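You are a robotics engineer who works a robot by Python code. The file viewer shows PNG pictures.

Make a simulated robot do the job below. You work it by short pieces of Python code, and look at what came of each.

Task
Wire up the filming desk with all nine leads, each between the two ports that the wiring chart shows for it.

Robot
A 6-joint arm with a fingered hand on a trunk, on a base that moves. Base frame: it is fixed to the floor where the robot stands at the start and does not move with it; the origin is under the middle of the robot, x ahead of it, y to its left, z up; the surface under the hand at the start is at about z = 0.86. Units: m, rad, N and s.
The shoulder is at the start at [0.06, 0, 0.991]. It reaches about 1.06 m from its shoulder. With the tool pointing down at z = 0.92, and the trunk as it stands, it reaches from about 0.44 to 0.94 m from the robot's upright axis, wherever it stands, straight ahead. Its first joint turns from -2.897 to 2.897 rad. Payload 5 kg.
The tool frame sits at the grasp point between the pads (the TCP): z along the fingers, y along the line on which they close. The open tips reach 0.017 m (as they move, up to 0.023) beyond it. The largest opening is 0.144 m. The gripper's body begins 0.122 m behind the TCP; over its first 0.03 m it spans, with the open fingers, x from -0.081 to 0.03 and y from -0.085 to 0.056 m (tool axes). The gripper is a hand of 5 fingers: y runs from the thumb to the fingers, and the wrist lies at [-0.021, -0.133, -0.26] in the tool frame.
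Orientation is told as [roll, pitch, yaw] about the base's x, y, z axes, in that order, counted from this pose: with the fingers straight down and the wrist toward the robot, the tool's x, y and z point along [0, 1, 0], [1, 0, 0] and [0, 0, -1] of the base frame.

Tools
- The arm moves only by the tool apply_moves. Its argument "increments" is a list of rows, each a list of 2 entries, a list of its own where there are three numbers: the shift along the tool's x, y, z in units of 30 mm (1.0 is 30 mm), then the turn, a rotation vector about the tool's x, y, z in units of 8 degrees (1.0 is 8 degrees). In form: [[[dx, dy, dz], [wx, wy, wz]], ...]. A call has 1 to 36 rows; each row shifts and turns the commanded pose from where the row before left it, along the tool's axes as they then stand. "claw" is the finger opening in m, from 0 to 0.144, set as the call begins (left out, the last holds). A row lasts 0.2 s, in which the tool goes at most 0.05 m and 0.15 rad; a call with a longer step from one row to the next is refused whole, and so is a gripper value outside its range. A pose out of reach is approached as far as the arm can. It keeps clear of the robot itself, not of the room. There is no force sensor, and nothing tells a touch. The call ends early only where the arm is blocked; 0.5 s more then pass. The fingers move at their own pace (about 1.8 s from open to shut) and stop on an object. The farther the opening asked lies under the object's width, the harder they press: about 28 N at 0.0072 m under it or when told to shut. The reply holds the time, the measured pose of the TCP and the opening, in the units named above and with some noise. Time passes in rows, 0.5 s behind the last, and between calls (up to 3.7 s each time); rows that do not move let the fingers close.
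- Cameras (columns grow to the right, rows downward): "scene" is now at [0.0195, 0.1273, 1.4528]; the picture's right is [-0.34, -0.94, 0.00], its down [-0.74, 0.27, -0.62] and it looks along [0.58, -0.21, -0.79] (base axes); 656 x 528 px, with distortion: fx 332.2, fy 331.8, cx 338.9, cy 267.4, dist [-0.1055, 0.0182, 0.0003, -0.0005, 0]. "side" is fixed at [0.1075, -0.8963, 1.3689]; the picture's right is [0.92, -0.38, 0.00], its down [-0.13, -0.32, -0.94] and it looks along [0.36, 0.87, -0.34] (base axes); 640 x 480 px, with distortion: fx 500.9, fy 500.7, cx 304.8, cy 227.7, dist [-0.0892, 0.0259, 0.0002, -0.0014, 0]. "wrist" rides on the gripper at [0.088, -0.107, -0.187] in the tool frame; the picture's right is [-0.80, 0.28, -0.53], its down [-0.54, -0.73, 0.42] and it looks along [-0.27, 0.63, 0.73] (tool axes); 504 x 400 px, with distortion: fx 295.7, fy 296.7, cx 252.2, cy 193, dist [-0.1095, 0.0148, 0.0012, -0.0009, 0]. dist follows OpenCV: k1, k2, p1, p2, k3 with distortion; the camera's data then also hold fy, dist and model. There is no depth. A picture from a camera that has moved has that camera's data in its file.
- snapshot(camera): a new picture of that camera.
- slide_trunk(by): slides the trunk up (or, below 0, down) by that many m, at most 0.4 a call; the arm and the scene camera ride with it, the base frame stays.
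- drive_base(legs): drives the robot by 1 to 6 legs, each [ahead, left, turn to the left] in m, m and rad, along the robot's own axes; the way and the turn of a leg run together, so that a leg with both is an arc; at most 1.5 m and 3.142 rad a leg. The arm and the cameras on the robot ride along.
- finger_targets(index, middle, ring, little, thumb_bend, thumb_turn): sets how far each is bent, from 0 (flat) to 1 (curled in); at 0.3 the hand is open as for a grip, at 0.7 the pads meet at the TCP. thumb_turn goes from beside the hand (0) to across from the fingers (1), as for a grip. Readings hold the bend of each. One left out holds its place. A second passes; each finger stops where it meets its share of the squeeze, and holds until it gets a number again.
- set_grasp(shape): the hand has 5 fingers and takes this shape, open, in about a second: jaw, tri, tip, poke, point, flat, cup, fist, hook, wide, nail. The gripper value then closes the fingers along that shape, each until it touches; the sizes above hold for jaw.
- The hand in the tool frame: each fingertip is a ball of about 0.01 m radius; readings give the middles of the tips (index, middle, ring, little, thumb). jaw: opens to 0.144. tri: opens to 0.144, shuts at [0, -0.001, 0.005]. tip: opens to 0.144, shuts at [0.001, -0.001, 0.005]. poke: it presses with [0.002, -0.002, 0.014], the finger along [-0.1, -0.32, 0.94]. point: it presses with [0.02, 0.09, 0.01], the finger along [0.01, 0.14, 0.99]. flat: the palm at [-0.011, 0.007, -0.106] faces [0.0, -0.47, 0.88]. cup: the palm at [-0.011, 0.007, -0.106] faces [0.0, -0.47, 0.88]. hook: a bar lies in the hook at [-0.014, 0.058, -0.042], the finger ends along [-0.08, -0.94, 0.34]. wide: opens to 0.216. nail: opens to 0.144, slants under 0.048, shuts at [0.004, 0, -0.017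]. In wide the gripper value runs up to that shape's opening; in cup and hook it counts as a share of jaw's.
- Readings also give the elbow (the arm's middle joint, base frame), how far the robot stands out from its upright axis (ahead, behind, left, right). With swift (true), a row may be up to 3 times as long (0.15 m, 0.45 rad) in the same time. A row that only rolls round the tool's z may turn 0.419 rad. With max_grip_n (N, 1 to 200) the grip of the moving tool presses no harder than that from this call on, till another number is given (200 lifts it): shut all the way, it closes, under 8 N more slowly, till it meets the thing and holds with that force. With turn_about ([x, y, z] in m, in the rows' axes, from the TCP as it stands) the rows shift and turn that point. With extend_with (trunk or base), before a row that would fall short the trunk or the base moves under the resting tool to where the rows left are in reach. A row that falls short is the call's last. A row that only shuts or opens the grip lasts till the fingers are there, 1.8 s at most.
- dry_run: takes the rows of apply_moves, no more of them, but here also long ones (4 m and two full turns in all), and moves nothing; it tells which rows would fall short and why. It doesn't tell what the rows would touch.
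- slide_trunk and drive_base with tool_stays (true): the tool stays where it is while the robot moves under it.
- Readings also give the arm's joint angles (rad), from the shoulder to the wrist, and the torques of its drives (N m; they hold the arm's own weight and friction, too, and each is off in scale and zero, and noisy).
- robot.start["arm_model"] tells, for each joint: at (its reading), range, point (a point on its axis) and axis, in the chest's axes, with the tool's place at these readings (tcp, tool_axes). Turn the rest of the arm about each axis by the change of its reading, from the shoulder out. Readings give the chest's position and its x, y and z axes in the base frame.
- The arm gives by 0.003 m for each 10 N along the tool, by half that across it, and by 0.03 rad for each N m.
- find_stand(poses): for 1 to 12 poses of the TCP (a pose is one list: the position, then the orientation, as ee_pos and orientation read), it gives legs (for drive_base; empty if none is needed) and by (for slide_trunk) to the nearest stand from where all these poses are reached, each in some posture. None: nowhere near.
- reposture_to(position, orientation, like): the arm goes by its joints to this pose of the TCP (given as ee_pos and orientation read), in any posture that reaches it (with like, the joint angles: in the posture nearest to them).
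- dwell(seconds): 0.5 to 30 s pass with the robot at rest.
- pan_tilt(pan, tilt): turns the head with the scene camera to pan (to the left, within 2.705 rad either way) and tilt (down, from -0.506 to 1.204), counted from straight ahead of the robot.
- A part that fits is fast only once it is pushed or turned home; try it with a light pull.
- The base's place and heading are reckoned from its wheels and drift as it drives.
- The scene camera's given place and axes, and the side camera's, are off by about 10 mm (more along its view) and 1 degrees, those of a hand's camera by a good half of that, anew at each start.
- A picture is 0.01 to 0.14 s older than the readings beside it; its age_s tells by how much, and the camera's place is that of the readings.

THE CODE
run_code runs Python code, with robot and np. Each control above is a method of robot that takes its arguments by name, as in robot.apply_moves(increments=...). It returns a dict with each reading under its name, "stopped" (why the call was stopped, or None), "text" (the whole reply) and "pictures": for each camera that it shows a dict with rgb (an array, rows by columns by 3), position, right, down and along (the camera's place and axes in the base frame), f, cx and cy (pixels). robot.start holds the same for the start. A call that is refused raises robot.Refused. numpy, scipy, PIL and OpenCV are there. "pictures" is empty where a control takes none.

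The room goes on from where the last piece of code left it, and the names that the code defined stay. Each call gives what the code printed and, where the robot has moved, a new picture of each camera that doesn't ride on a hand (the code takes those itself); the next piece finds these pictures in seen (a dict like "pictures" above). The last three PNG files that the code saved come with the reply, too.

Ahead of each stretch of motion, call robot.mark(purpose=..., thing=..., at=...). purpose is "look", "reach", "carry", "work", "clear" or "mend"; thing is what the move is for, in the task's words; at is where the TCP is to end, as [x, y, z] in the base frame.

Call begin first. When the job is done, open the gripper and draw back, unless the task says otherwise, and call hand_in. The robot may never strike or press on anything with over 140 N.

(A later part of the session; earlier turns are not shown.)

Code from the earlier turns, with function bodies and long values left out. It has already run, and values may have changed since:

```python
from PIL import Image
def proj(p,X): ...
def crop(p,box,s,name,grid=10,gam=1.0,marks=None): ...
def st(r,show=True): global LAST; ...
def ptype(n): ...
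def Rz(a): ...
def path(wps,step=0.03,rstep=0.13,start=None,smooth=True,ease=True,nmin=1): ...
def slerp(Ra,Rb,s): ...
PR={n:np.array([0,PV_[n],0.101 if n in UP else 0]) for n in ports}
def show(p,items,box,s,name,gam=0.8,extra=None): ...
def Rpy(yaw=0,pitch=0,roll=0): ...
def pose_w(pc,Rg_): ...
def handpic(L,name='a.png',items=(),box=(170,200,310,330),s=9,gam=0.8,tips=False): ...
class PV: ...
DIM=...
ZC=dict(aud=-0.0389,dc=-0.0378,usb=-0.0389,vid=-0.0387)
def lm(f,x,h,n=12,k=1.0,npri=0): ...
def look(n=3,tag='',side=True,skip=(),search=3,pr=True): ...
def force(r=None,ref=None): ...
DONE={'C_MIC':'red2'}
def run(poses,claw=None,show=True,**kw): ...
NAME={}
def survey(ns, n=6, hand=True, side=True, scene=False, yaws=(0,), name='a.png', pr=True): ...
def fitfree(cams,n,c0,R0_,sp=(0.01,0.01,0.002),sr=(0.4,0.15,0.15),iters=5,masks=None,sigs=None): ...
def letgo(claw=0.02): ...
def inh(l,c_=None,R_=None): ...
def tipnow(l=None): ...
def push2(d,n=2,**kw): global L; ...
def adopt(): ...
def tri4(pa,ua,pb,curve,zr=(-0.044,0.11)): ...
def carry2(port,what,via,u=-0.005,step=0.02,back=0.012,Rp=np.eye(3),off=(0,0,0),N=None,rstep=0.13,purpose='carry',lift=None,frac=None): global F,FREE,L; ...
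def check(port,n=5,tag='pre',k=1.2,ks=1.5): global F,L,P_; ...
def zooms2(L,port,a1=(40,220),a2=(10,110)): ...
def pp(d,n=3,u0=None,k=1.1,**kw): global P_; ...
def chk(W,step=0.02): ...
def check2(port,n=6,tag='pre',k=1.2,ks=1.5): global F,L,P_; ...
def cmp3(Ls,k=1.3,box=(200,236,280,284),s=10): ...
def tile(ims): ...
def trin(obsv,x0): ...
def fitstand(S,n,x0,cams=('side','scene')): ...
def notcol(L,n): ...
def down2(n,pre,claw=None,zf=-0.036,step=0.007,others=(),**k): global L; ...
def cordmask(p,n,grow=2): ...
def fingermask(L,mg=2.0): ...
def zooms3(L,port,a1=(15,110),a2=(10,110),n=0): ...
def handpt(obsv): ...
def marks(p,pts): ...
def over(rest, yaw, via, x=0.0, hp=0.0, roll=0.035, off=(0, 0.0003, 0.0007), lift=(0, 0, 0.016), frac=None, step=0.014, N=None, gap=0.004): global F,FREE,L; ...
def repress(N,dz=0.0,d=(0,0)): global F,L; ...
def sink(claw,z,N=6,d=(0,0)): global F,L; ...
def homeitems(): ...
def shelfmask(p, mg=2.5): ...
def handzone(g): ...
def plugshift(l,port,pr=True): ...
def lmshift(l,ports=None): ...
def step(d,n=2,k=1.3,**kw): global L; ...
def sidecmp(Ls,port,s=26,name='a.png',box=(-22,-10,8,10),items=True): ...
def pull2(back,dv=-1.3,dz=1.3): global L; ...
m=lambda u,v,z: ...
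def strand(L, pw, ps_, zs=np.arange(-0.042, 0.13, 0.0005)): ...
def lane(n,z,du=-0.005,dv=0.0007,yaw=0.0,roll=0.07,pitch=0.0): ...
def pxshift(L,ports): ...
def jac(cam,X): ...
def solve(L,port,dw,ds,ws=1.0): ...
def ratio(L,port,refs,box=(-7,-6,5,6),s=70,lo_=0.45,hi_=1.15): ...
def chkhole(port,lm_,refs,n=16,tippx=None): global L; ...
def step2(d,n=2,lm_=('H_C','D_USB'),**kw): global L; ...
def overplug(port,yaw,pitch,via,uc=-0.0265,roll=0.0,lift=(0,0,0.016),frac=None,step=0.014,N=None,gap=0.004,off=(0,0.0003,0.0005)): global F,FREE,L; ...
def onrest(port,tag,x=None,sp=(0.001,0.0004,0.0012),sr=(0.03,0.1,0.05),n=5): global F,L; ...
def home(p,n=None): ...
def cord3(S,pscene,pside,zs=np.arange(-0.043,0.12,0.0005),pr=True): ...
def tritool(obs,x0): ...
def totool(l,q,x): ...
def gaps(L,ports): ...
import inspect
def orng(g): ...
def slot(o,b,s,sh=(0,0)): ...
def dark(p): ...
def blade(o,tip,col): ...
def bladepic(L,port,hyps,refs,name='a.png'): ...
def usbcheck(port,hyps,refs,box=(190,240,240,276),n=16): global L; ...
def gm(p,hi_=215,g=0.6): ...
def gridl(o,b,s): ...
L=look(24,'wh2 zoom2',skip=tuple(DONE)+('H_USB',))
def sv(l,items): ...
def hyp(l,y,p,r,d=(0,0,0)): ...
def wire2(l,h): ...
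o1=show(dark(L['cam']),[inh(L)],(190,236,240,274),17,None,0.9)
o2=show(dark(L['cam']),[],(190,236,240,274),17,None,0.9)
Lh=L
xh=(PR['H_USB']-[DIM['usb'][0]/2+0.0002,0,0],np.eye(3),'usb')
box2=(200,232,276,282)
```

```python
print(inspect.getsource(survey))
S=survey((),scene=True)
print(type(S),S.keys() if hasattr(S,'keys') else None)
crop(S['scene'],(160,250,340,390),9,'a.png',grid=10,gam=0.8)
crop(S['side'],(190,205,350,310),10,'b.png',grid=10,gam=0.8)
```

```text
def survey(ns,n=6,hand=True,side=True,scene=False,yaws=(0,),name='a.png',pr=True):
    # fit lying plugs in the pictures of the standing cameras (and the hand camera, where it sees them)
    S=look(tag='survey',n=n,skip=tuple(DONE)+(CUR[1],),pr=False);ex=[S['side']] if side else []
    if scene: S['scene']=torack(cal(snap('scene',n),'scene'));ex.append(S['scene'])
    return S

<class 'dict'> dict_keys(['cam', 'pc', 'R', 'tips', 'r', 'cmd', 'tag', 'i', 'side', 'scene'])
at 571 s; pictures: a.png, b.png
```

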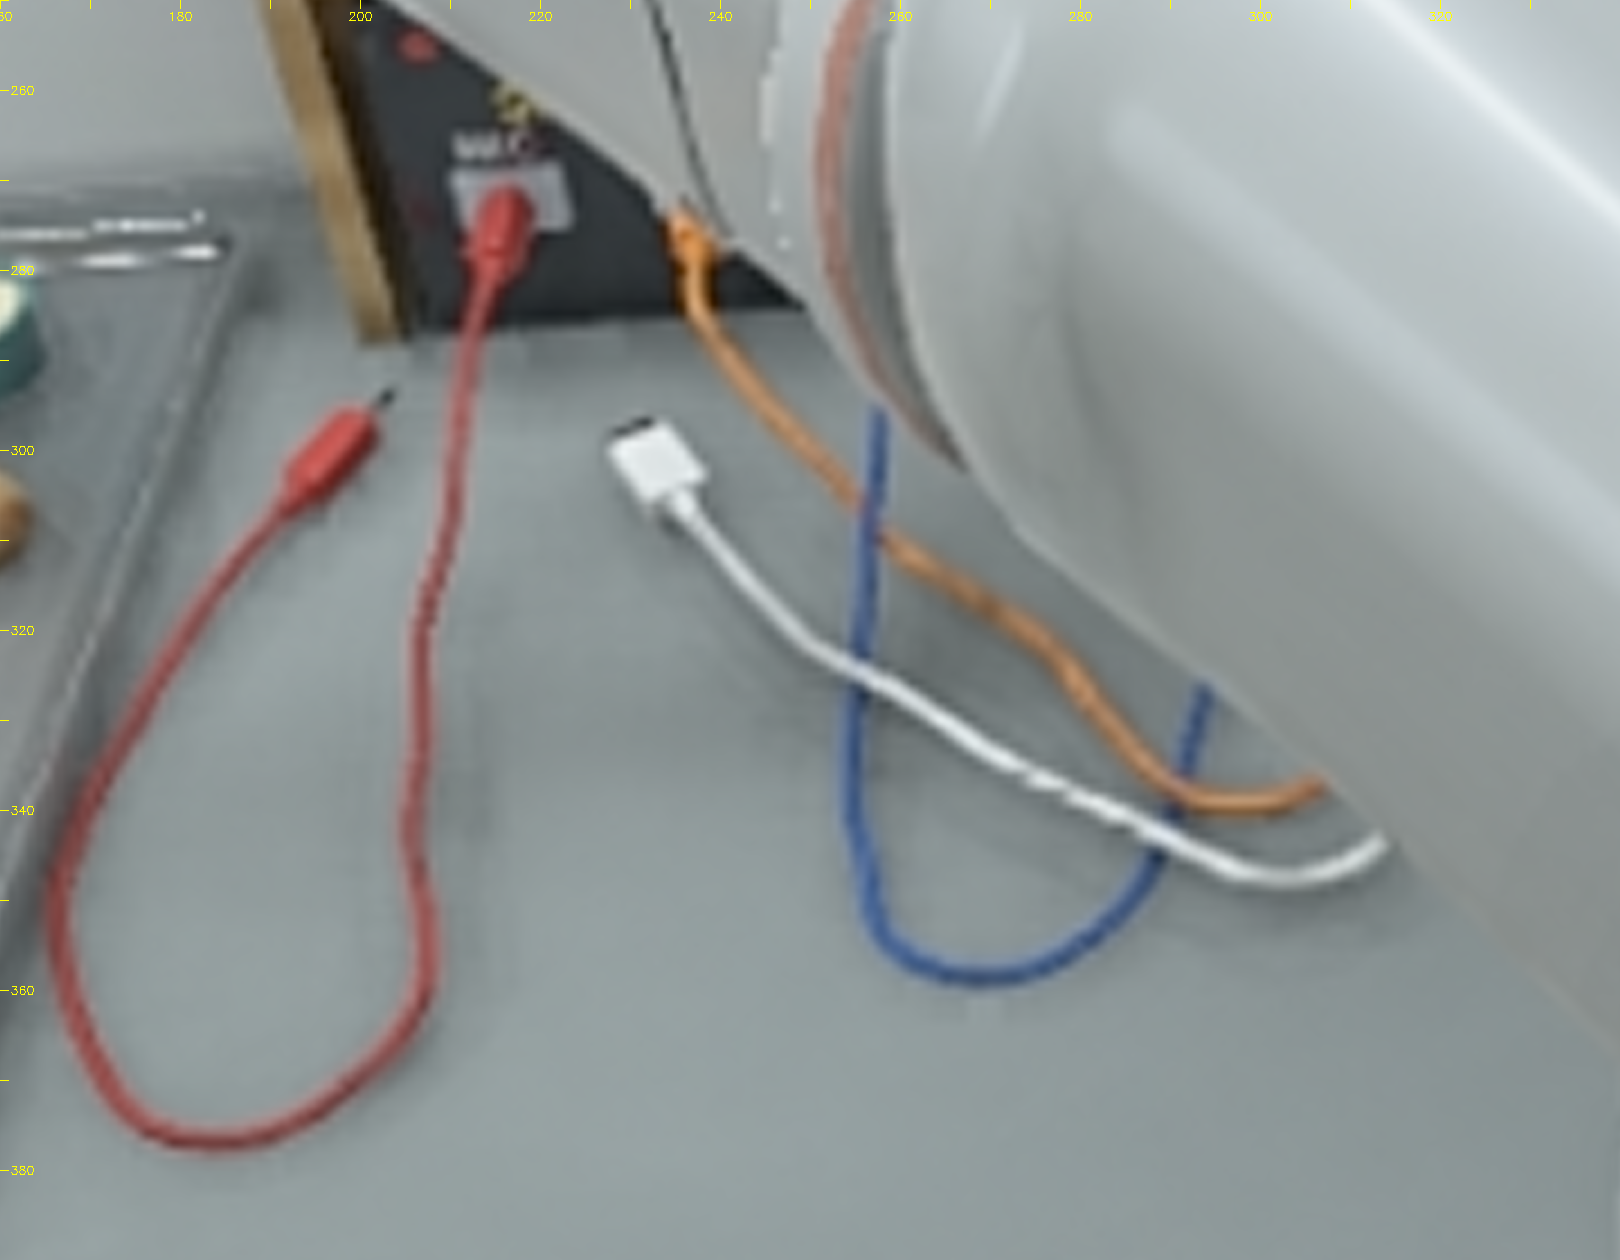

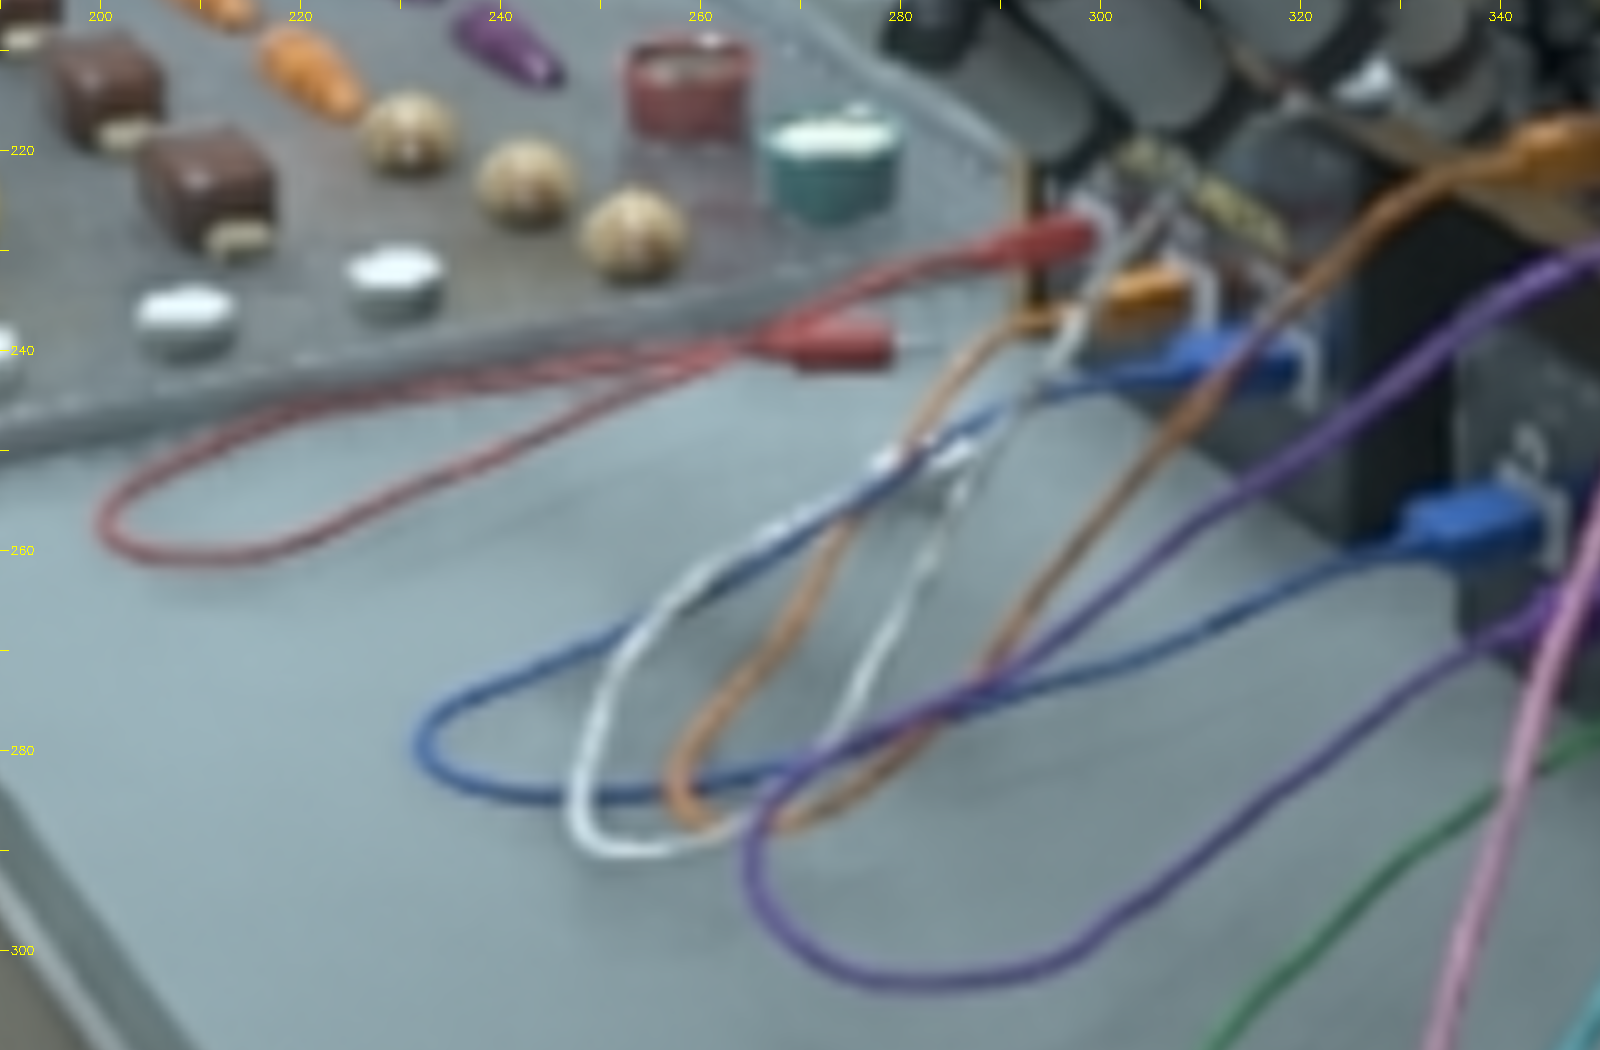

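```python
S=survey((),n=12,scene=True)
print(trin([S['scene'],S['side']],[(233,301),(282.5,251.8)]) if False else '')
Wc=cord3(S,[(233,301),(237,307),(243,315),(250,322),(256,325),(265,330),(275,336),(289,343),(300,347),(310,346)],[(287,250),(277,252.5),(268,257),(260,263),(253,269),(249,277),(248,286),(250,289),(256,290),(263,288)])
c1,R1=fitfree([S['scene']],'wh1',np.array([-0.076,0.268,-0.036]),Rpy(0.35,0.15,0),sp=(0.01,0.01,0.003),sr=(0.3,0.2,0.2))
o1=[show(S['scene'],it,(222,290,250,320),28,None,0.9) for it in([],[(c1,R1,'usb')])]
o2=[show(S['side'],it,(266,242,294,260),28,None,0.9) for it in([],[(c1,R1,'usb')])]
Image.fromarray(np.vstack([np.hstack(o1),np.hstack(o2)])).save('a.png')
```

```text
[[-67, 271, -36], [-94, 259, -32], [-123, 243, -30], [-146, 227, -31], [-159, 213, -28], [-179, 194, -25], [-197, 174, -26], [-214, 148, -31], [-217, 128, -42], [-228, 108, -30]]
wh1 c [-75.8 267.9 -36. ] ypr [ 0.452  0.16  -0.089] sd [1.83 0.53 1.48 0.01 0.02 0.05] cost/n 7.0
at 571 s; pictures: a.png
```

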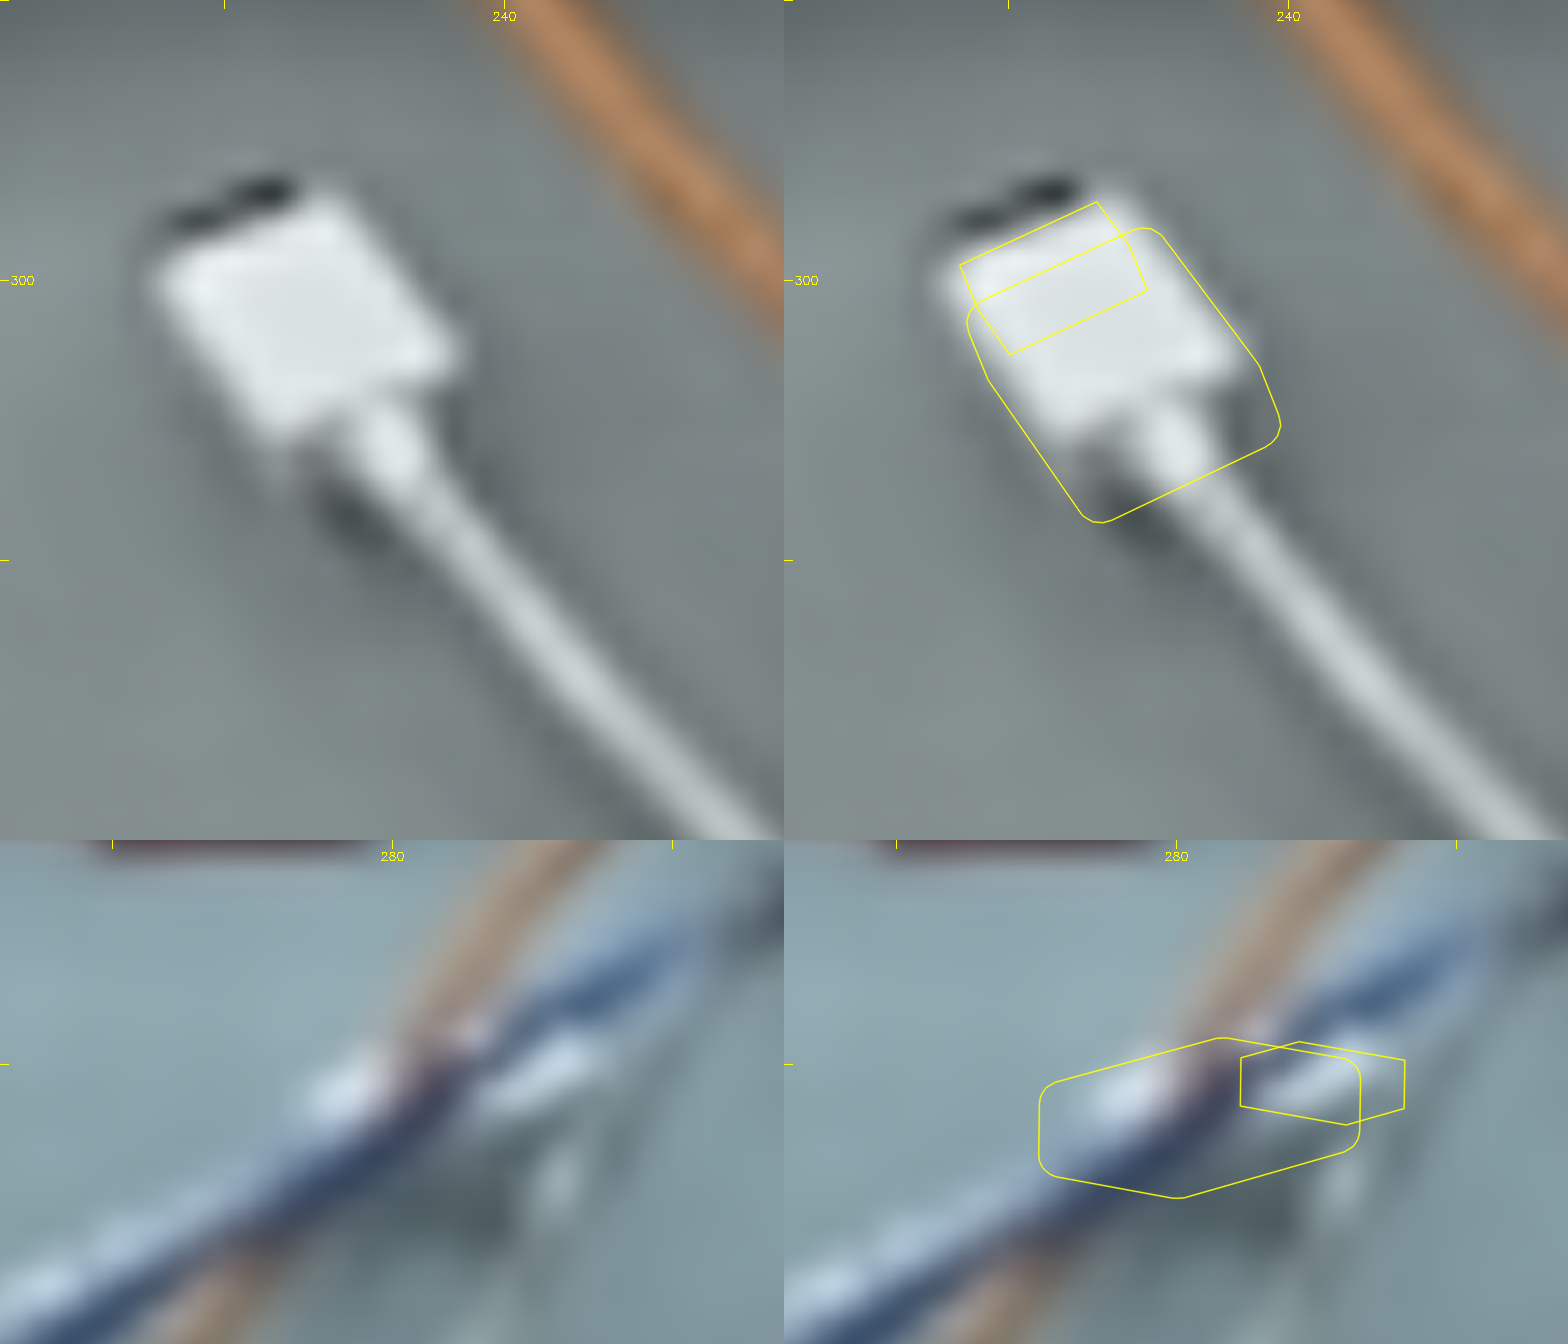

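```python
cp,cR=letgo(0.027)
CUR=('wh1','R_USB')
c1=m(-73,269,-36.5);R1=Rpy(0.45,0.14,0)
RT=Rpy(0.43,0.09,0.03)
H0=c1+Rz(0.45)@m(-28,6,0);H0[2]=0.010
robot.mark(purpose='reach',thing=NAME['wh1'],at=pose_w(c1+R1@m(-7,0,1),RT)[0].tolist())
W=[(cp+m(-8,0,12),cR),(cp+m(-24,3,22),cR),(m(-62,175,118),slerp(cR,RT,0.3)),(m(-88,245,65),slerp(cR,RT,0.8)),(H0,RT)]
print(H0,chk(W))
ps=path([pose_w(*w) for w in W],step=0.022);print(len(ps))
run(ps,show=False)
L=look(8,'wh1 hover',skip=tuple(DONE));print(force(),(L['tips']*1000).round(1).tolist(),LAST['gripper_width'])
c2,R2=fitfree([L['cam']],'wh1',c1,R1,sp=(0.01,0.01,0.002),sr=(0.3,0.15,0.1),masks=[fingermask(L,1.0)])
handpic(L,'a.png',items=[(c2,R2,'usb')],box=(100,150,340,370),s=6,gam=0.8,tips=True)
b=proj(L['cam'],c2)[0];bx=(b[0]-35,b[1]-28,b[0]+45,b[1]+30)
Image.fromarray(np.hstack([show(L['cam'],it,bx,10,None,0.9) for it in([],[(c2,R2,'usb')])])).save('b.png')
crop(L['side'],(190,190,370,310),9,'c.png',grid=10,gam=0.8)
```

```text
[-0.1008  0.2622  0.01  ] (15, np.float64(99.9))
14
look wh1 hover 2 ports; pinch [-100.1  262.3   10.2] ypr [0.436 0.089 0.029] | vs cmd [0.7 0.1 0.2] [ 0.006 -0.001 -0.001] tipdist 49.2
[-0.6 -0.9 -1. ] [[-89.1, 239.7, 10.6], [-109.7, 284.3, 10.4]] 0.029
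wh1 c [-70.8 271.  -37.2] ypr [ 0.453  0.122 -0.043] sd [0.56 0.34 1.08 0.01 0.02 0.01] cost/n 3.8
at 575 s; pictures: scene, side, a.png, b.png, c.png
```

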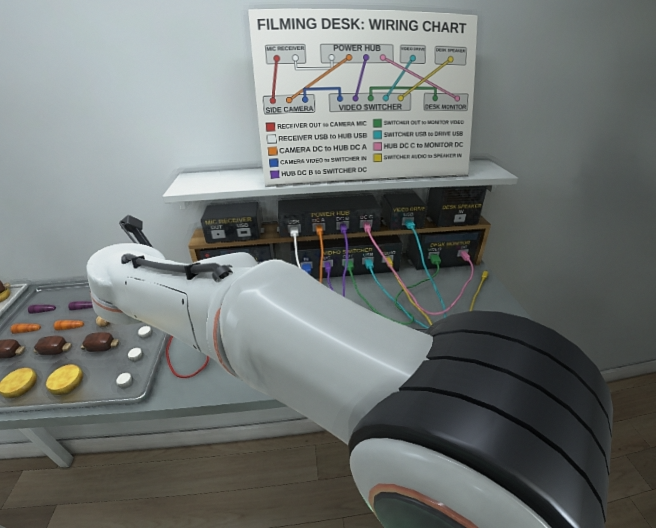

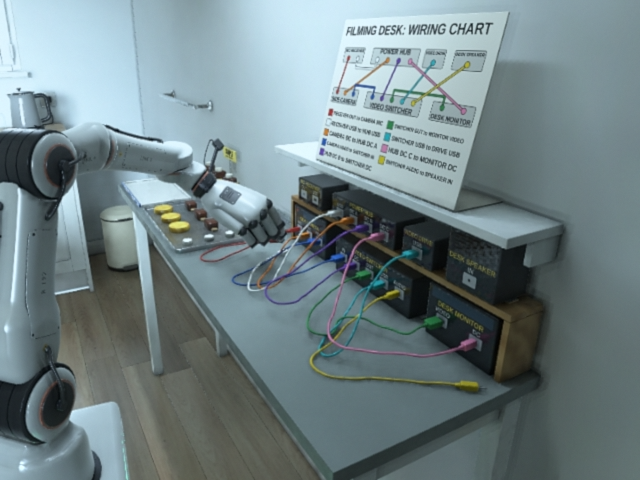

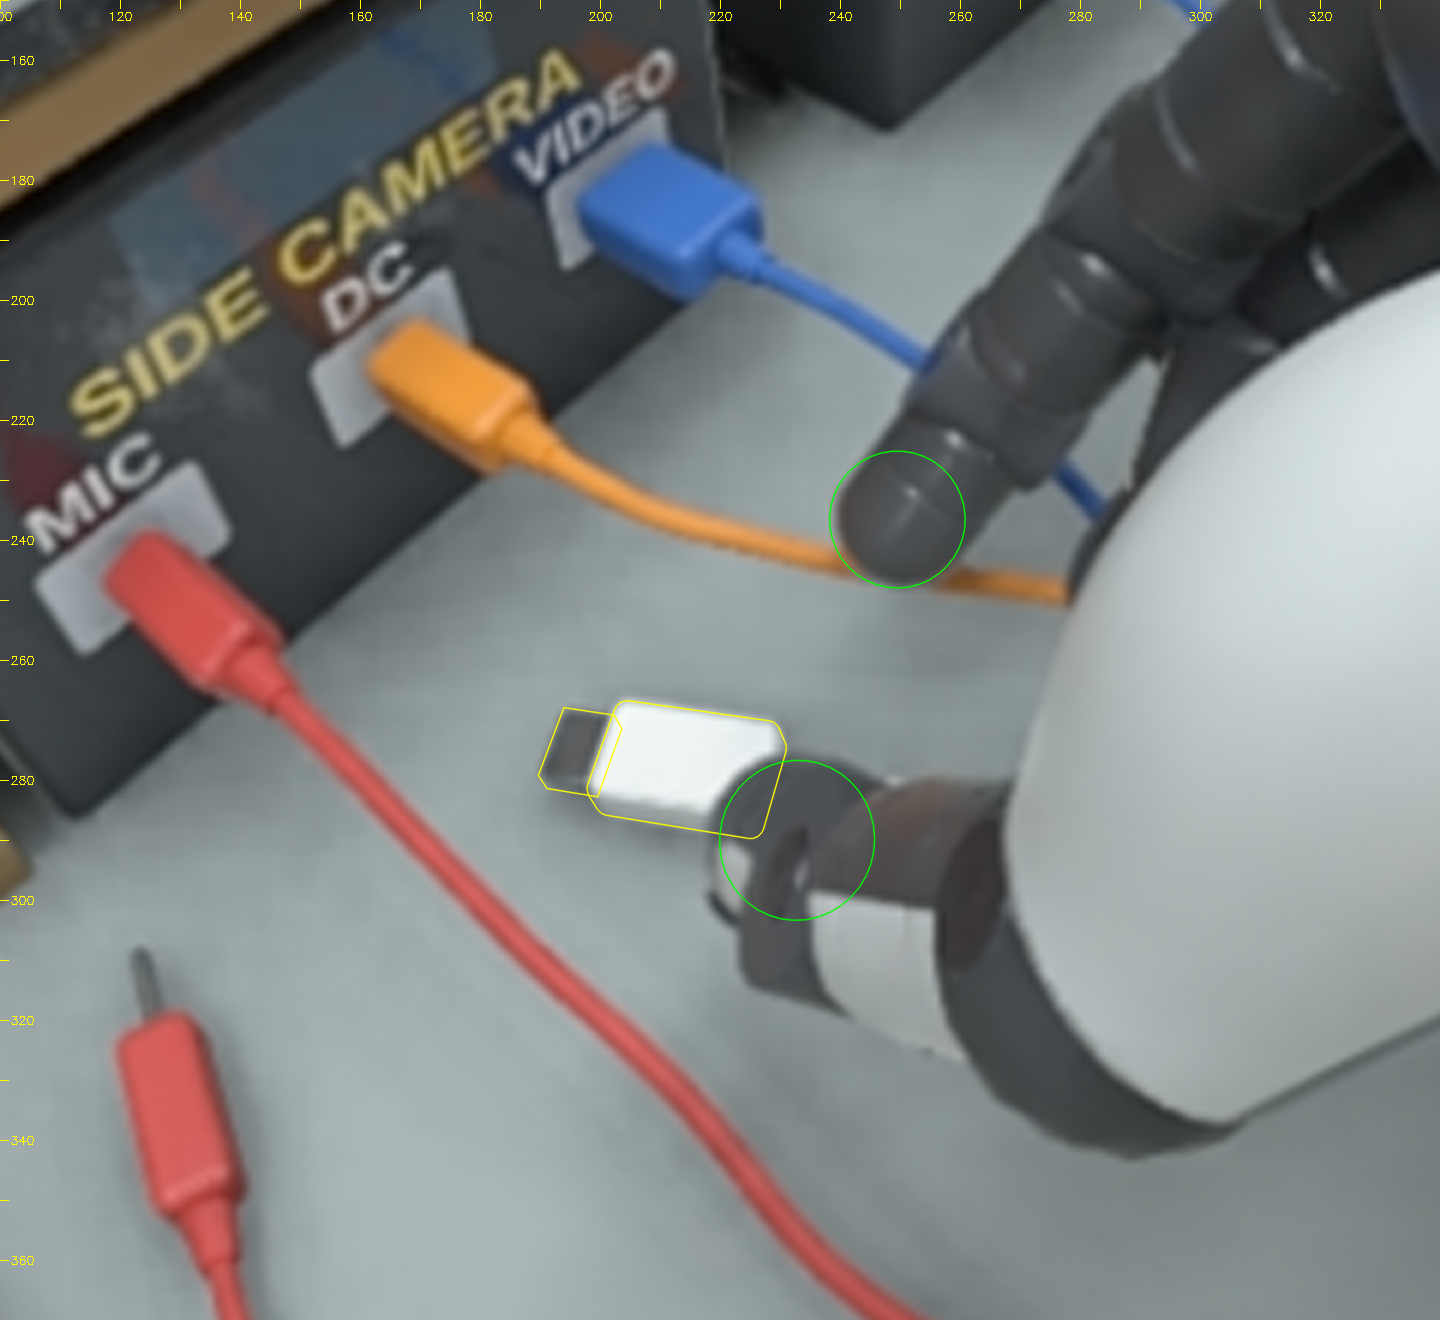

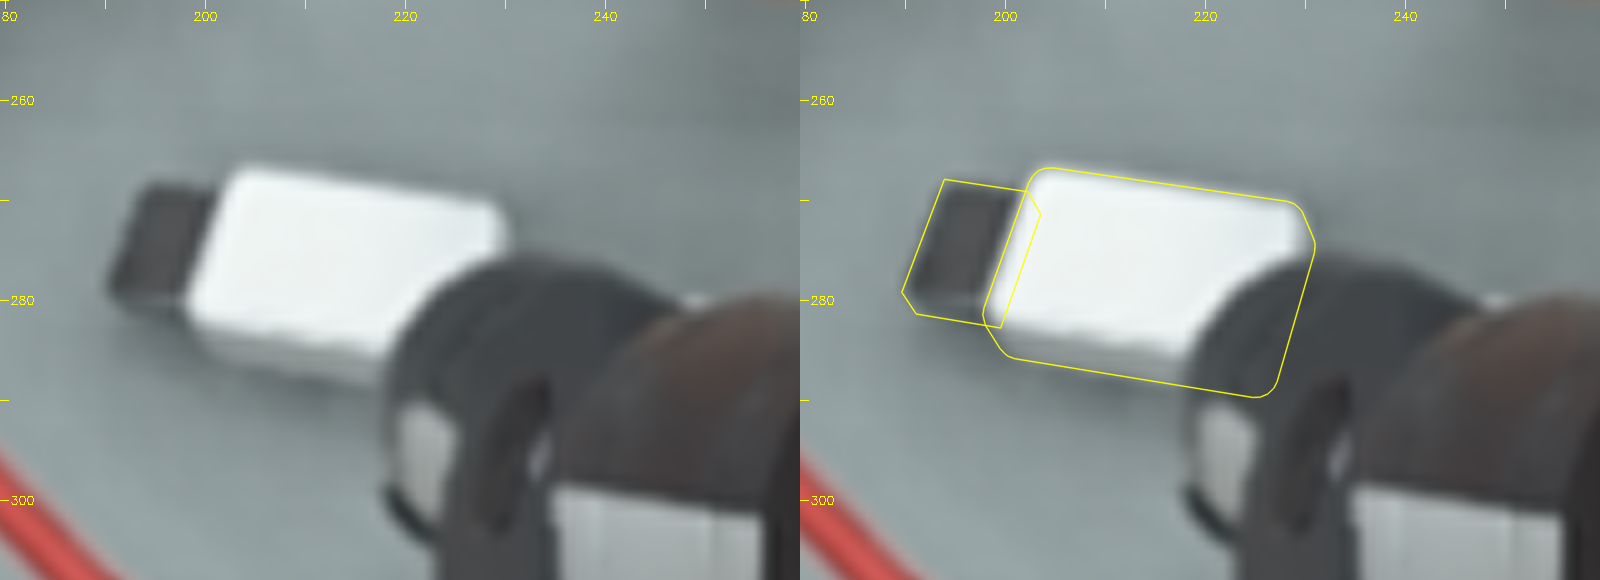

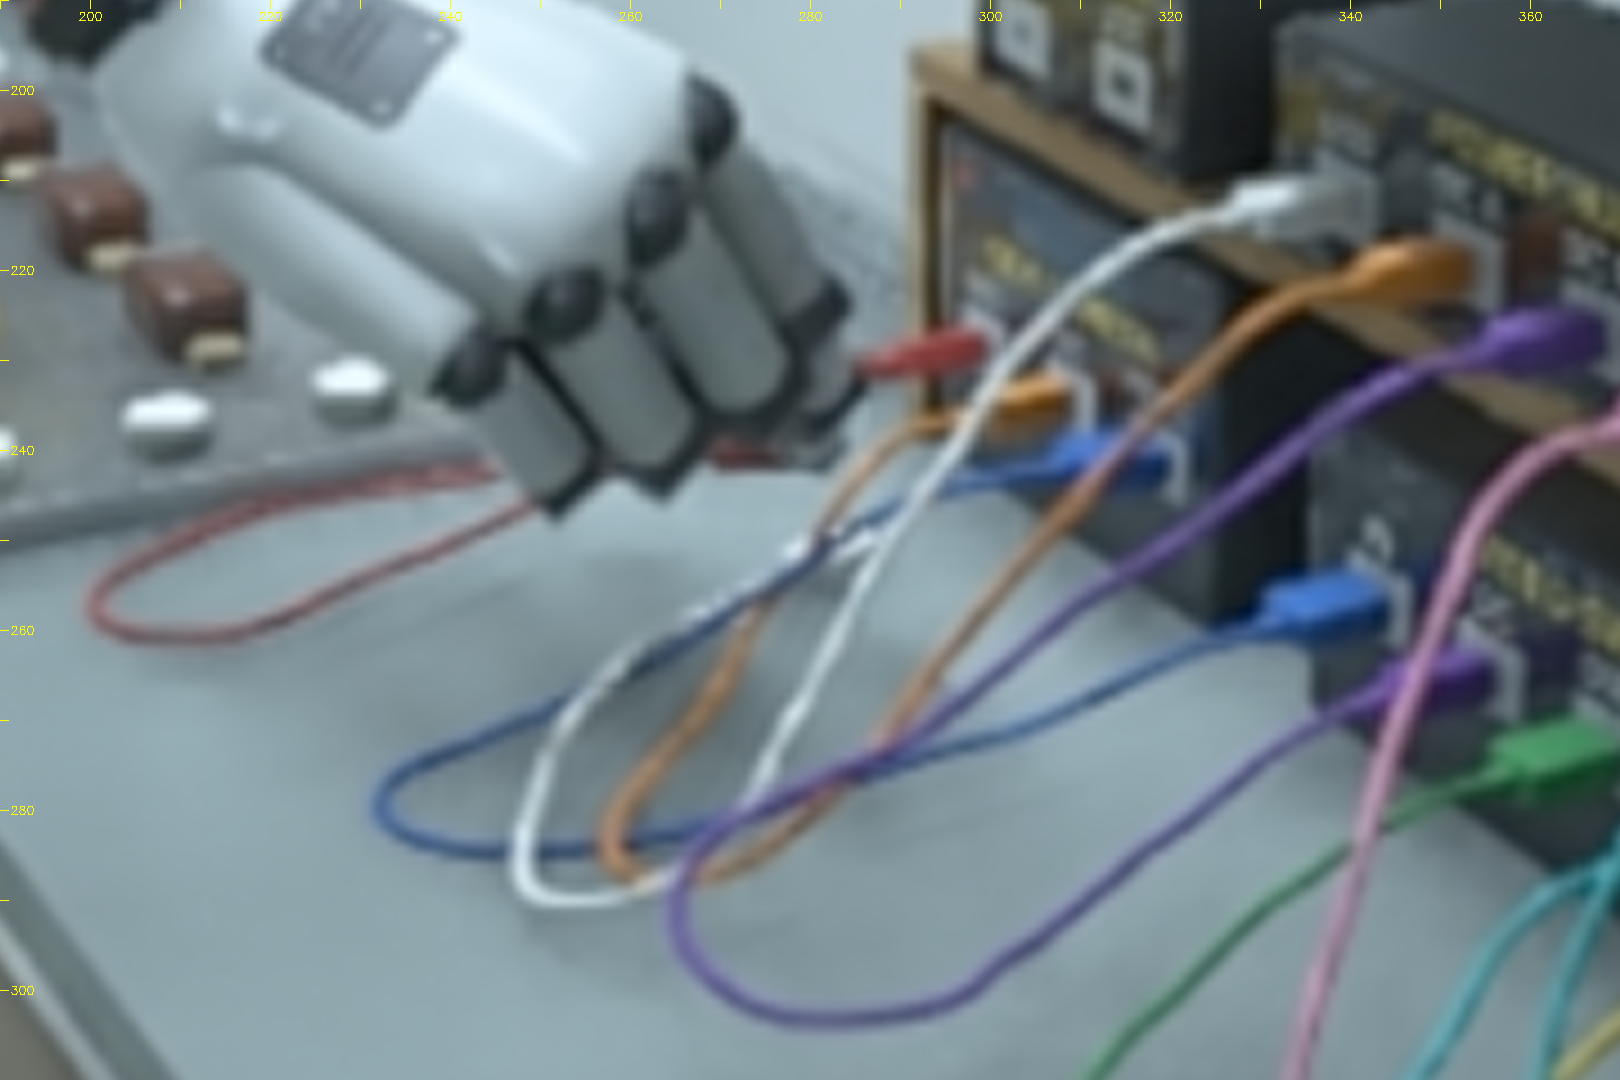

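```python
def fittilt(cams,n,x0,free=(),masks=None,iters=6,sr=0.01):
    typ=ptype(n);x=np.r_[x0,0,np.zeros(2*len(free))];wh=n[:2]=='wh';xs=x.copy()
    def pose(x,i):
        c=np.r_[x[:2],ZC[typ]+abs(x[3])*0.0125]
        if i in free: k=5+2*list(free).index(i);c=c+np.r_[x[k:k+2],0]
        return c,Rpy(x[2],x[3],x[4])
    for it_ in range(iters):
        vs=[PV(p,*pose(x,i),typ,m=3,white=wh,sig=0.65,sigc=0.95,wl=1 if wh else 0.3,excl=None if masks is None else masks[i]) for i,p in enumerate(cams)]
        x,cst,sd,r=lm(lambda x:np.r_[np.concatenate([v.res(*pose(x,i)) for i,v in enumerate(vs) if v.ok])*0.25,(x-xs)/np.r_[0.01,0.01,0.3,0.3,sr,[0.01]*2*len(free)]],x,[1e-4]*2+[4e-3,4e-3,1e-2]+[1e-4]*2*len(free),npri=len(x),k=0.5)
    print((x[:2]*1000).round(1),x[2:5].round(3),(x[5:]*1000).round(1),'sd',sd[2:5].round(3),'cost/n',round(cst/len(r)*100,2));return [pose(x,i) for i in range(len(cams))]
for p0 in(0.0,0.12,0.24): fittilt([L['cam']],'wh1',[-0.071,0.271,0.45,p0],masks=[fingermask(L,1.0)])
ps_=fittilt([L['cam'],S['scene']],'wh1',[-0.071,0.271,0.45,0.12],free=(1,),masks=[fingermask(L,1.0),None])
o1=[show(S['scene'],it,(222,290,250,316),28,None,0.9) for it in([],[ps_[1]+('usb',)])]
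o2=[show(L['side'],it,(266,242,294,260),28,None,0.9) for it in([],[ps_[0]+('usb',)])]
Image.fromarray(np.vstack([np.hstack(o1),np.hstack(o2)])).save('a.png')
```

```text
[-70.6 270.8] [ 0.461  0.11  -0.014] [] sd [0.009 0.017 0.008] cost/n 3.96
[-70.6 270.8] [ 0.461  0.11  -0.014] [] sd [0.009 0.017 0.008] cost/n 3.96
[-70.6 270.8] [ 0.46   0.112 -0.014] [] sd [0.009 0.017 0.008] cost/n 3.96
[-70.5 270.6] [ 0.478  0.075 -0.012] [ 0.7 -0. ] sd [0.007 0.013 0.008] cost/n 4.59
at 575 s; pictures: a.png
```

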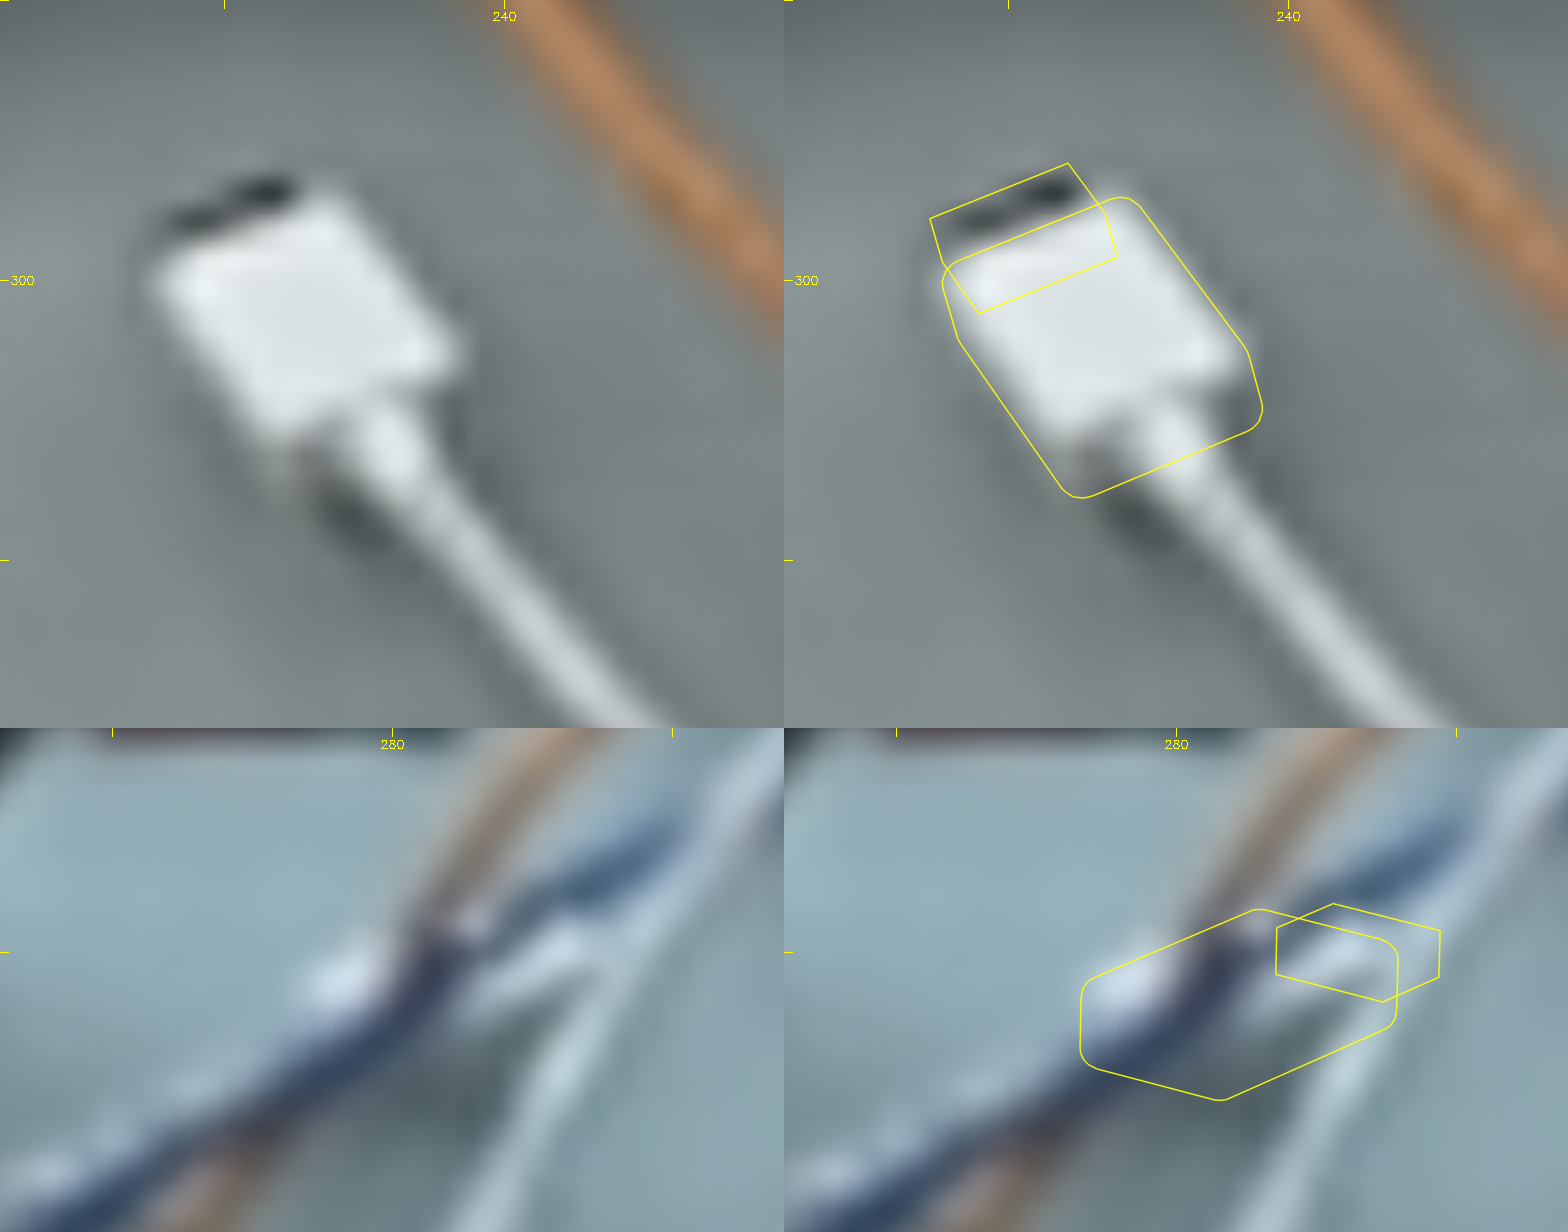

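```python
c1=m(-70.5,270.7,-37.7);R1=Rpy(0.47,0.095,0)
RT=Rpy(0.47,0.13,0.025)
gp=c1+R1@m(-8.5,0.7,0);print(gp)
W=[(m(-88,275,-2),RT),(m(-83,277.5,-13),RT),(np.r_[gp[:2]+[-0.001,0.002],-0.023],RT),(np.r_[gp[:2]+[-0.0007,0],-0.030],RT),(np.r_[gp[:2]+[-0.0007,0],-0.0355],RT)]
print(chk(W))
run([pose_w(*w) for w in W],claw=0.024,show=False)
L=look(8,'wh1 open',skip=tuple(DONE));print(force(),(L['tips']*1000).round(1).tolist(),LAST['gripper_width'])
c2,R2=fittilt([L['cam']],'wh1',[c1[0],c1[1],0.47,0.09],masks=[fingermask(L,1.0)])[0]
print('tips in plug frame',(((L['tips']-c2)@R2)*1000).round(1).tolist())
handpic(L,'a.png',items=[(c2,R2,'usb')],box=(100,150,340,350),s=6,gam=0.8,tips=True)
Image.fromarray(np.hstack([show(L['cam'],it,(200,222,280,292),10,None,0.9) for it in([],[(c2,R2,'usb')])])).save('b.png')
crop(L['side'],(190,190,370,310),9,'c.png',grid=10,gam=0.8)
```

```text
[-0.0784  0.2675 -0.0369]
(4, np.float64(114.1))
look wh1 open 1 ports; pinch [-78.4 268.1 -32.2] ypr [0.47  0.124 0.026] | vs cmd [0.7 0.6 3.3] [ 0.    -0.005  0.004] tipdist 44.8
[-1.2 -1.4 -3.2] [[-69.5, 248.0, -30.9], [-88.5, 288.5, -32.6]] 0.0258
[-70.9 271.4] [ 0.495 -0.007 -0.006] [] sd [0.006 0.011 0.006] cost/n 4.73
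tips in plug frame [[-9.8, -21.3, 7.9], [-7.2, 23.4, 6.5]]
at 577 s; pictures: scene, side, a.png, b.png, c.png
```

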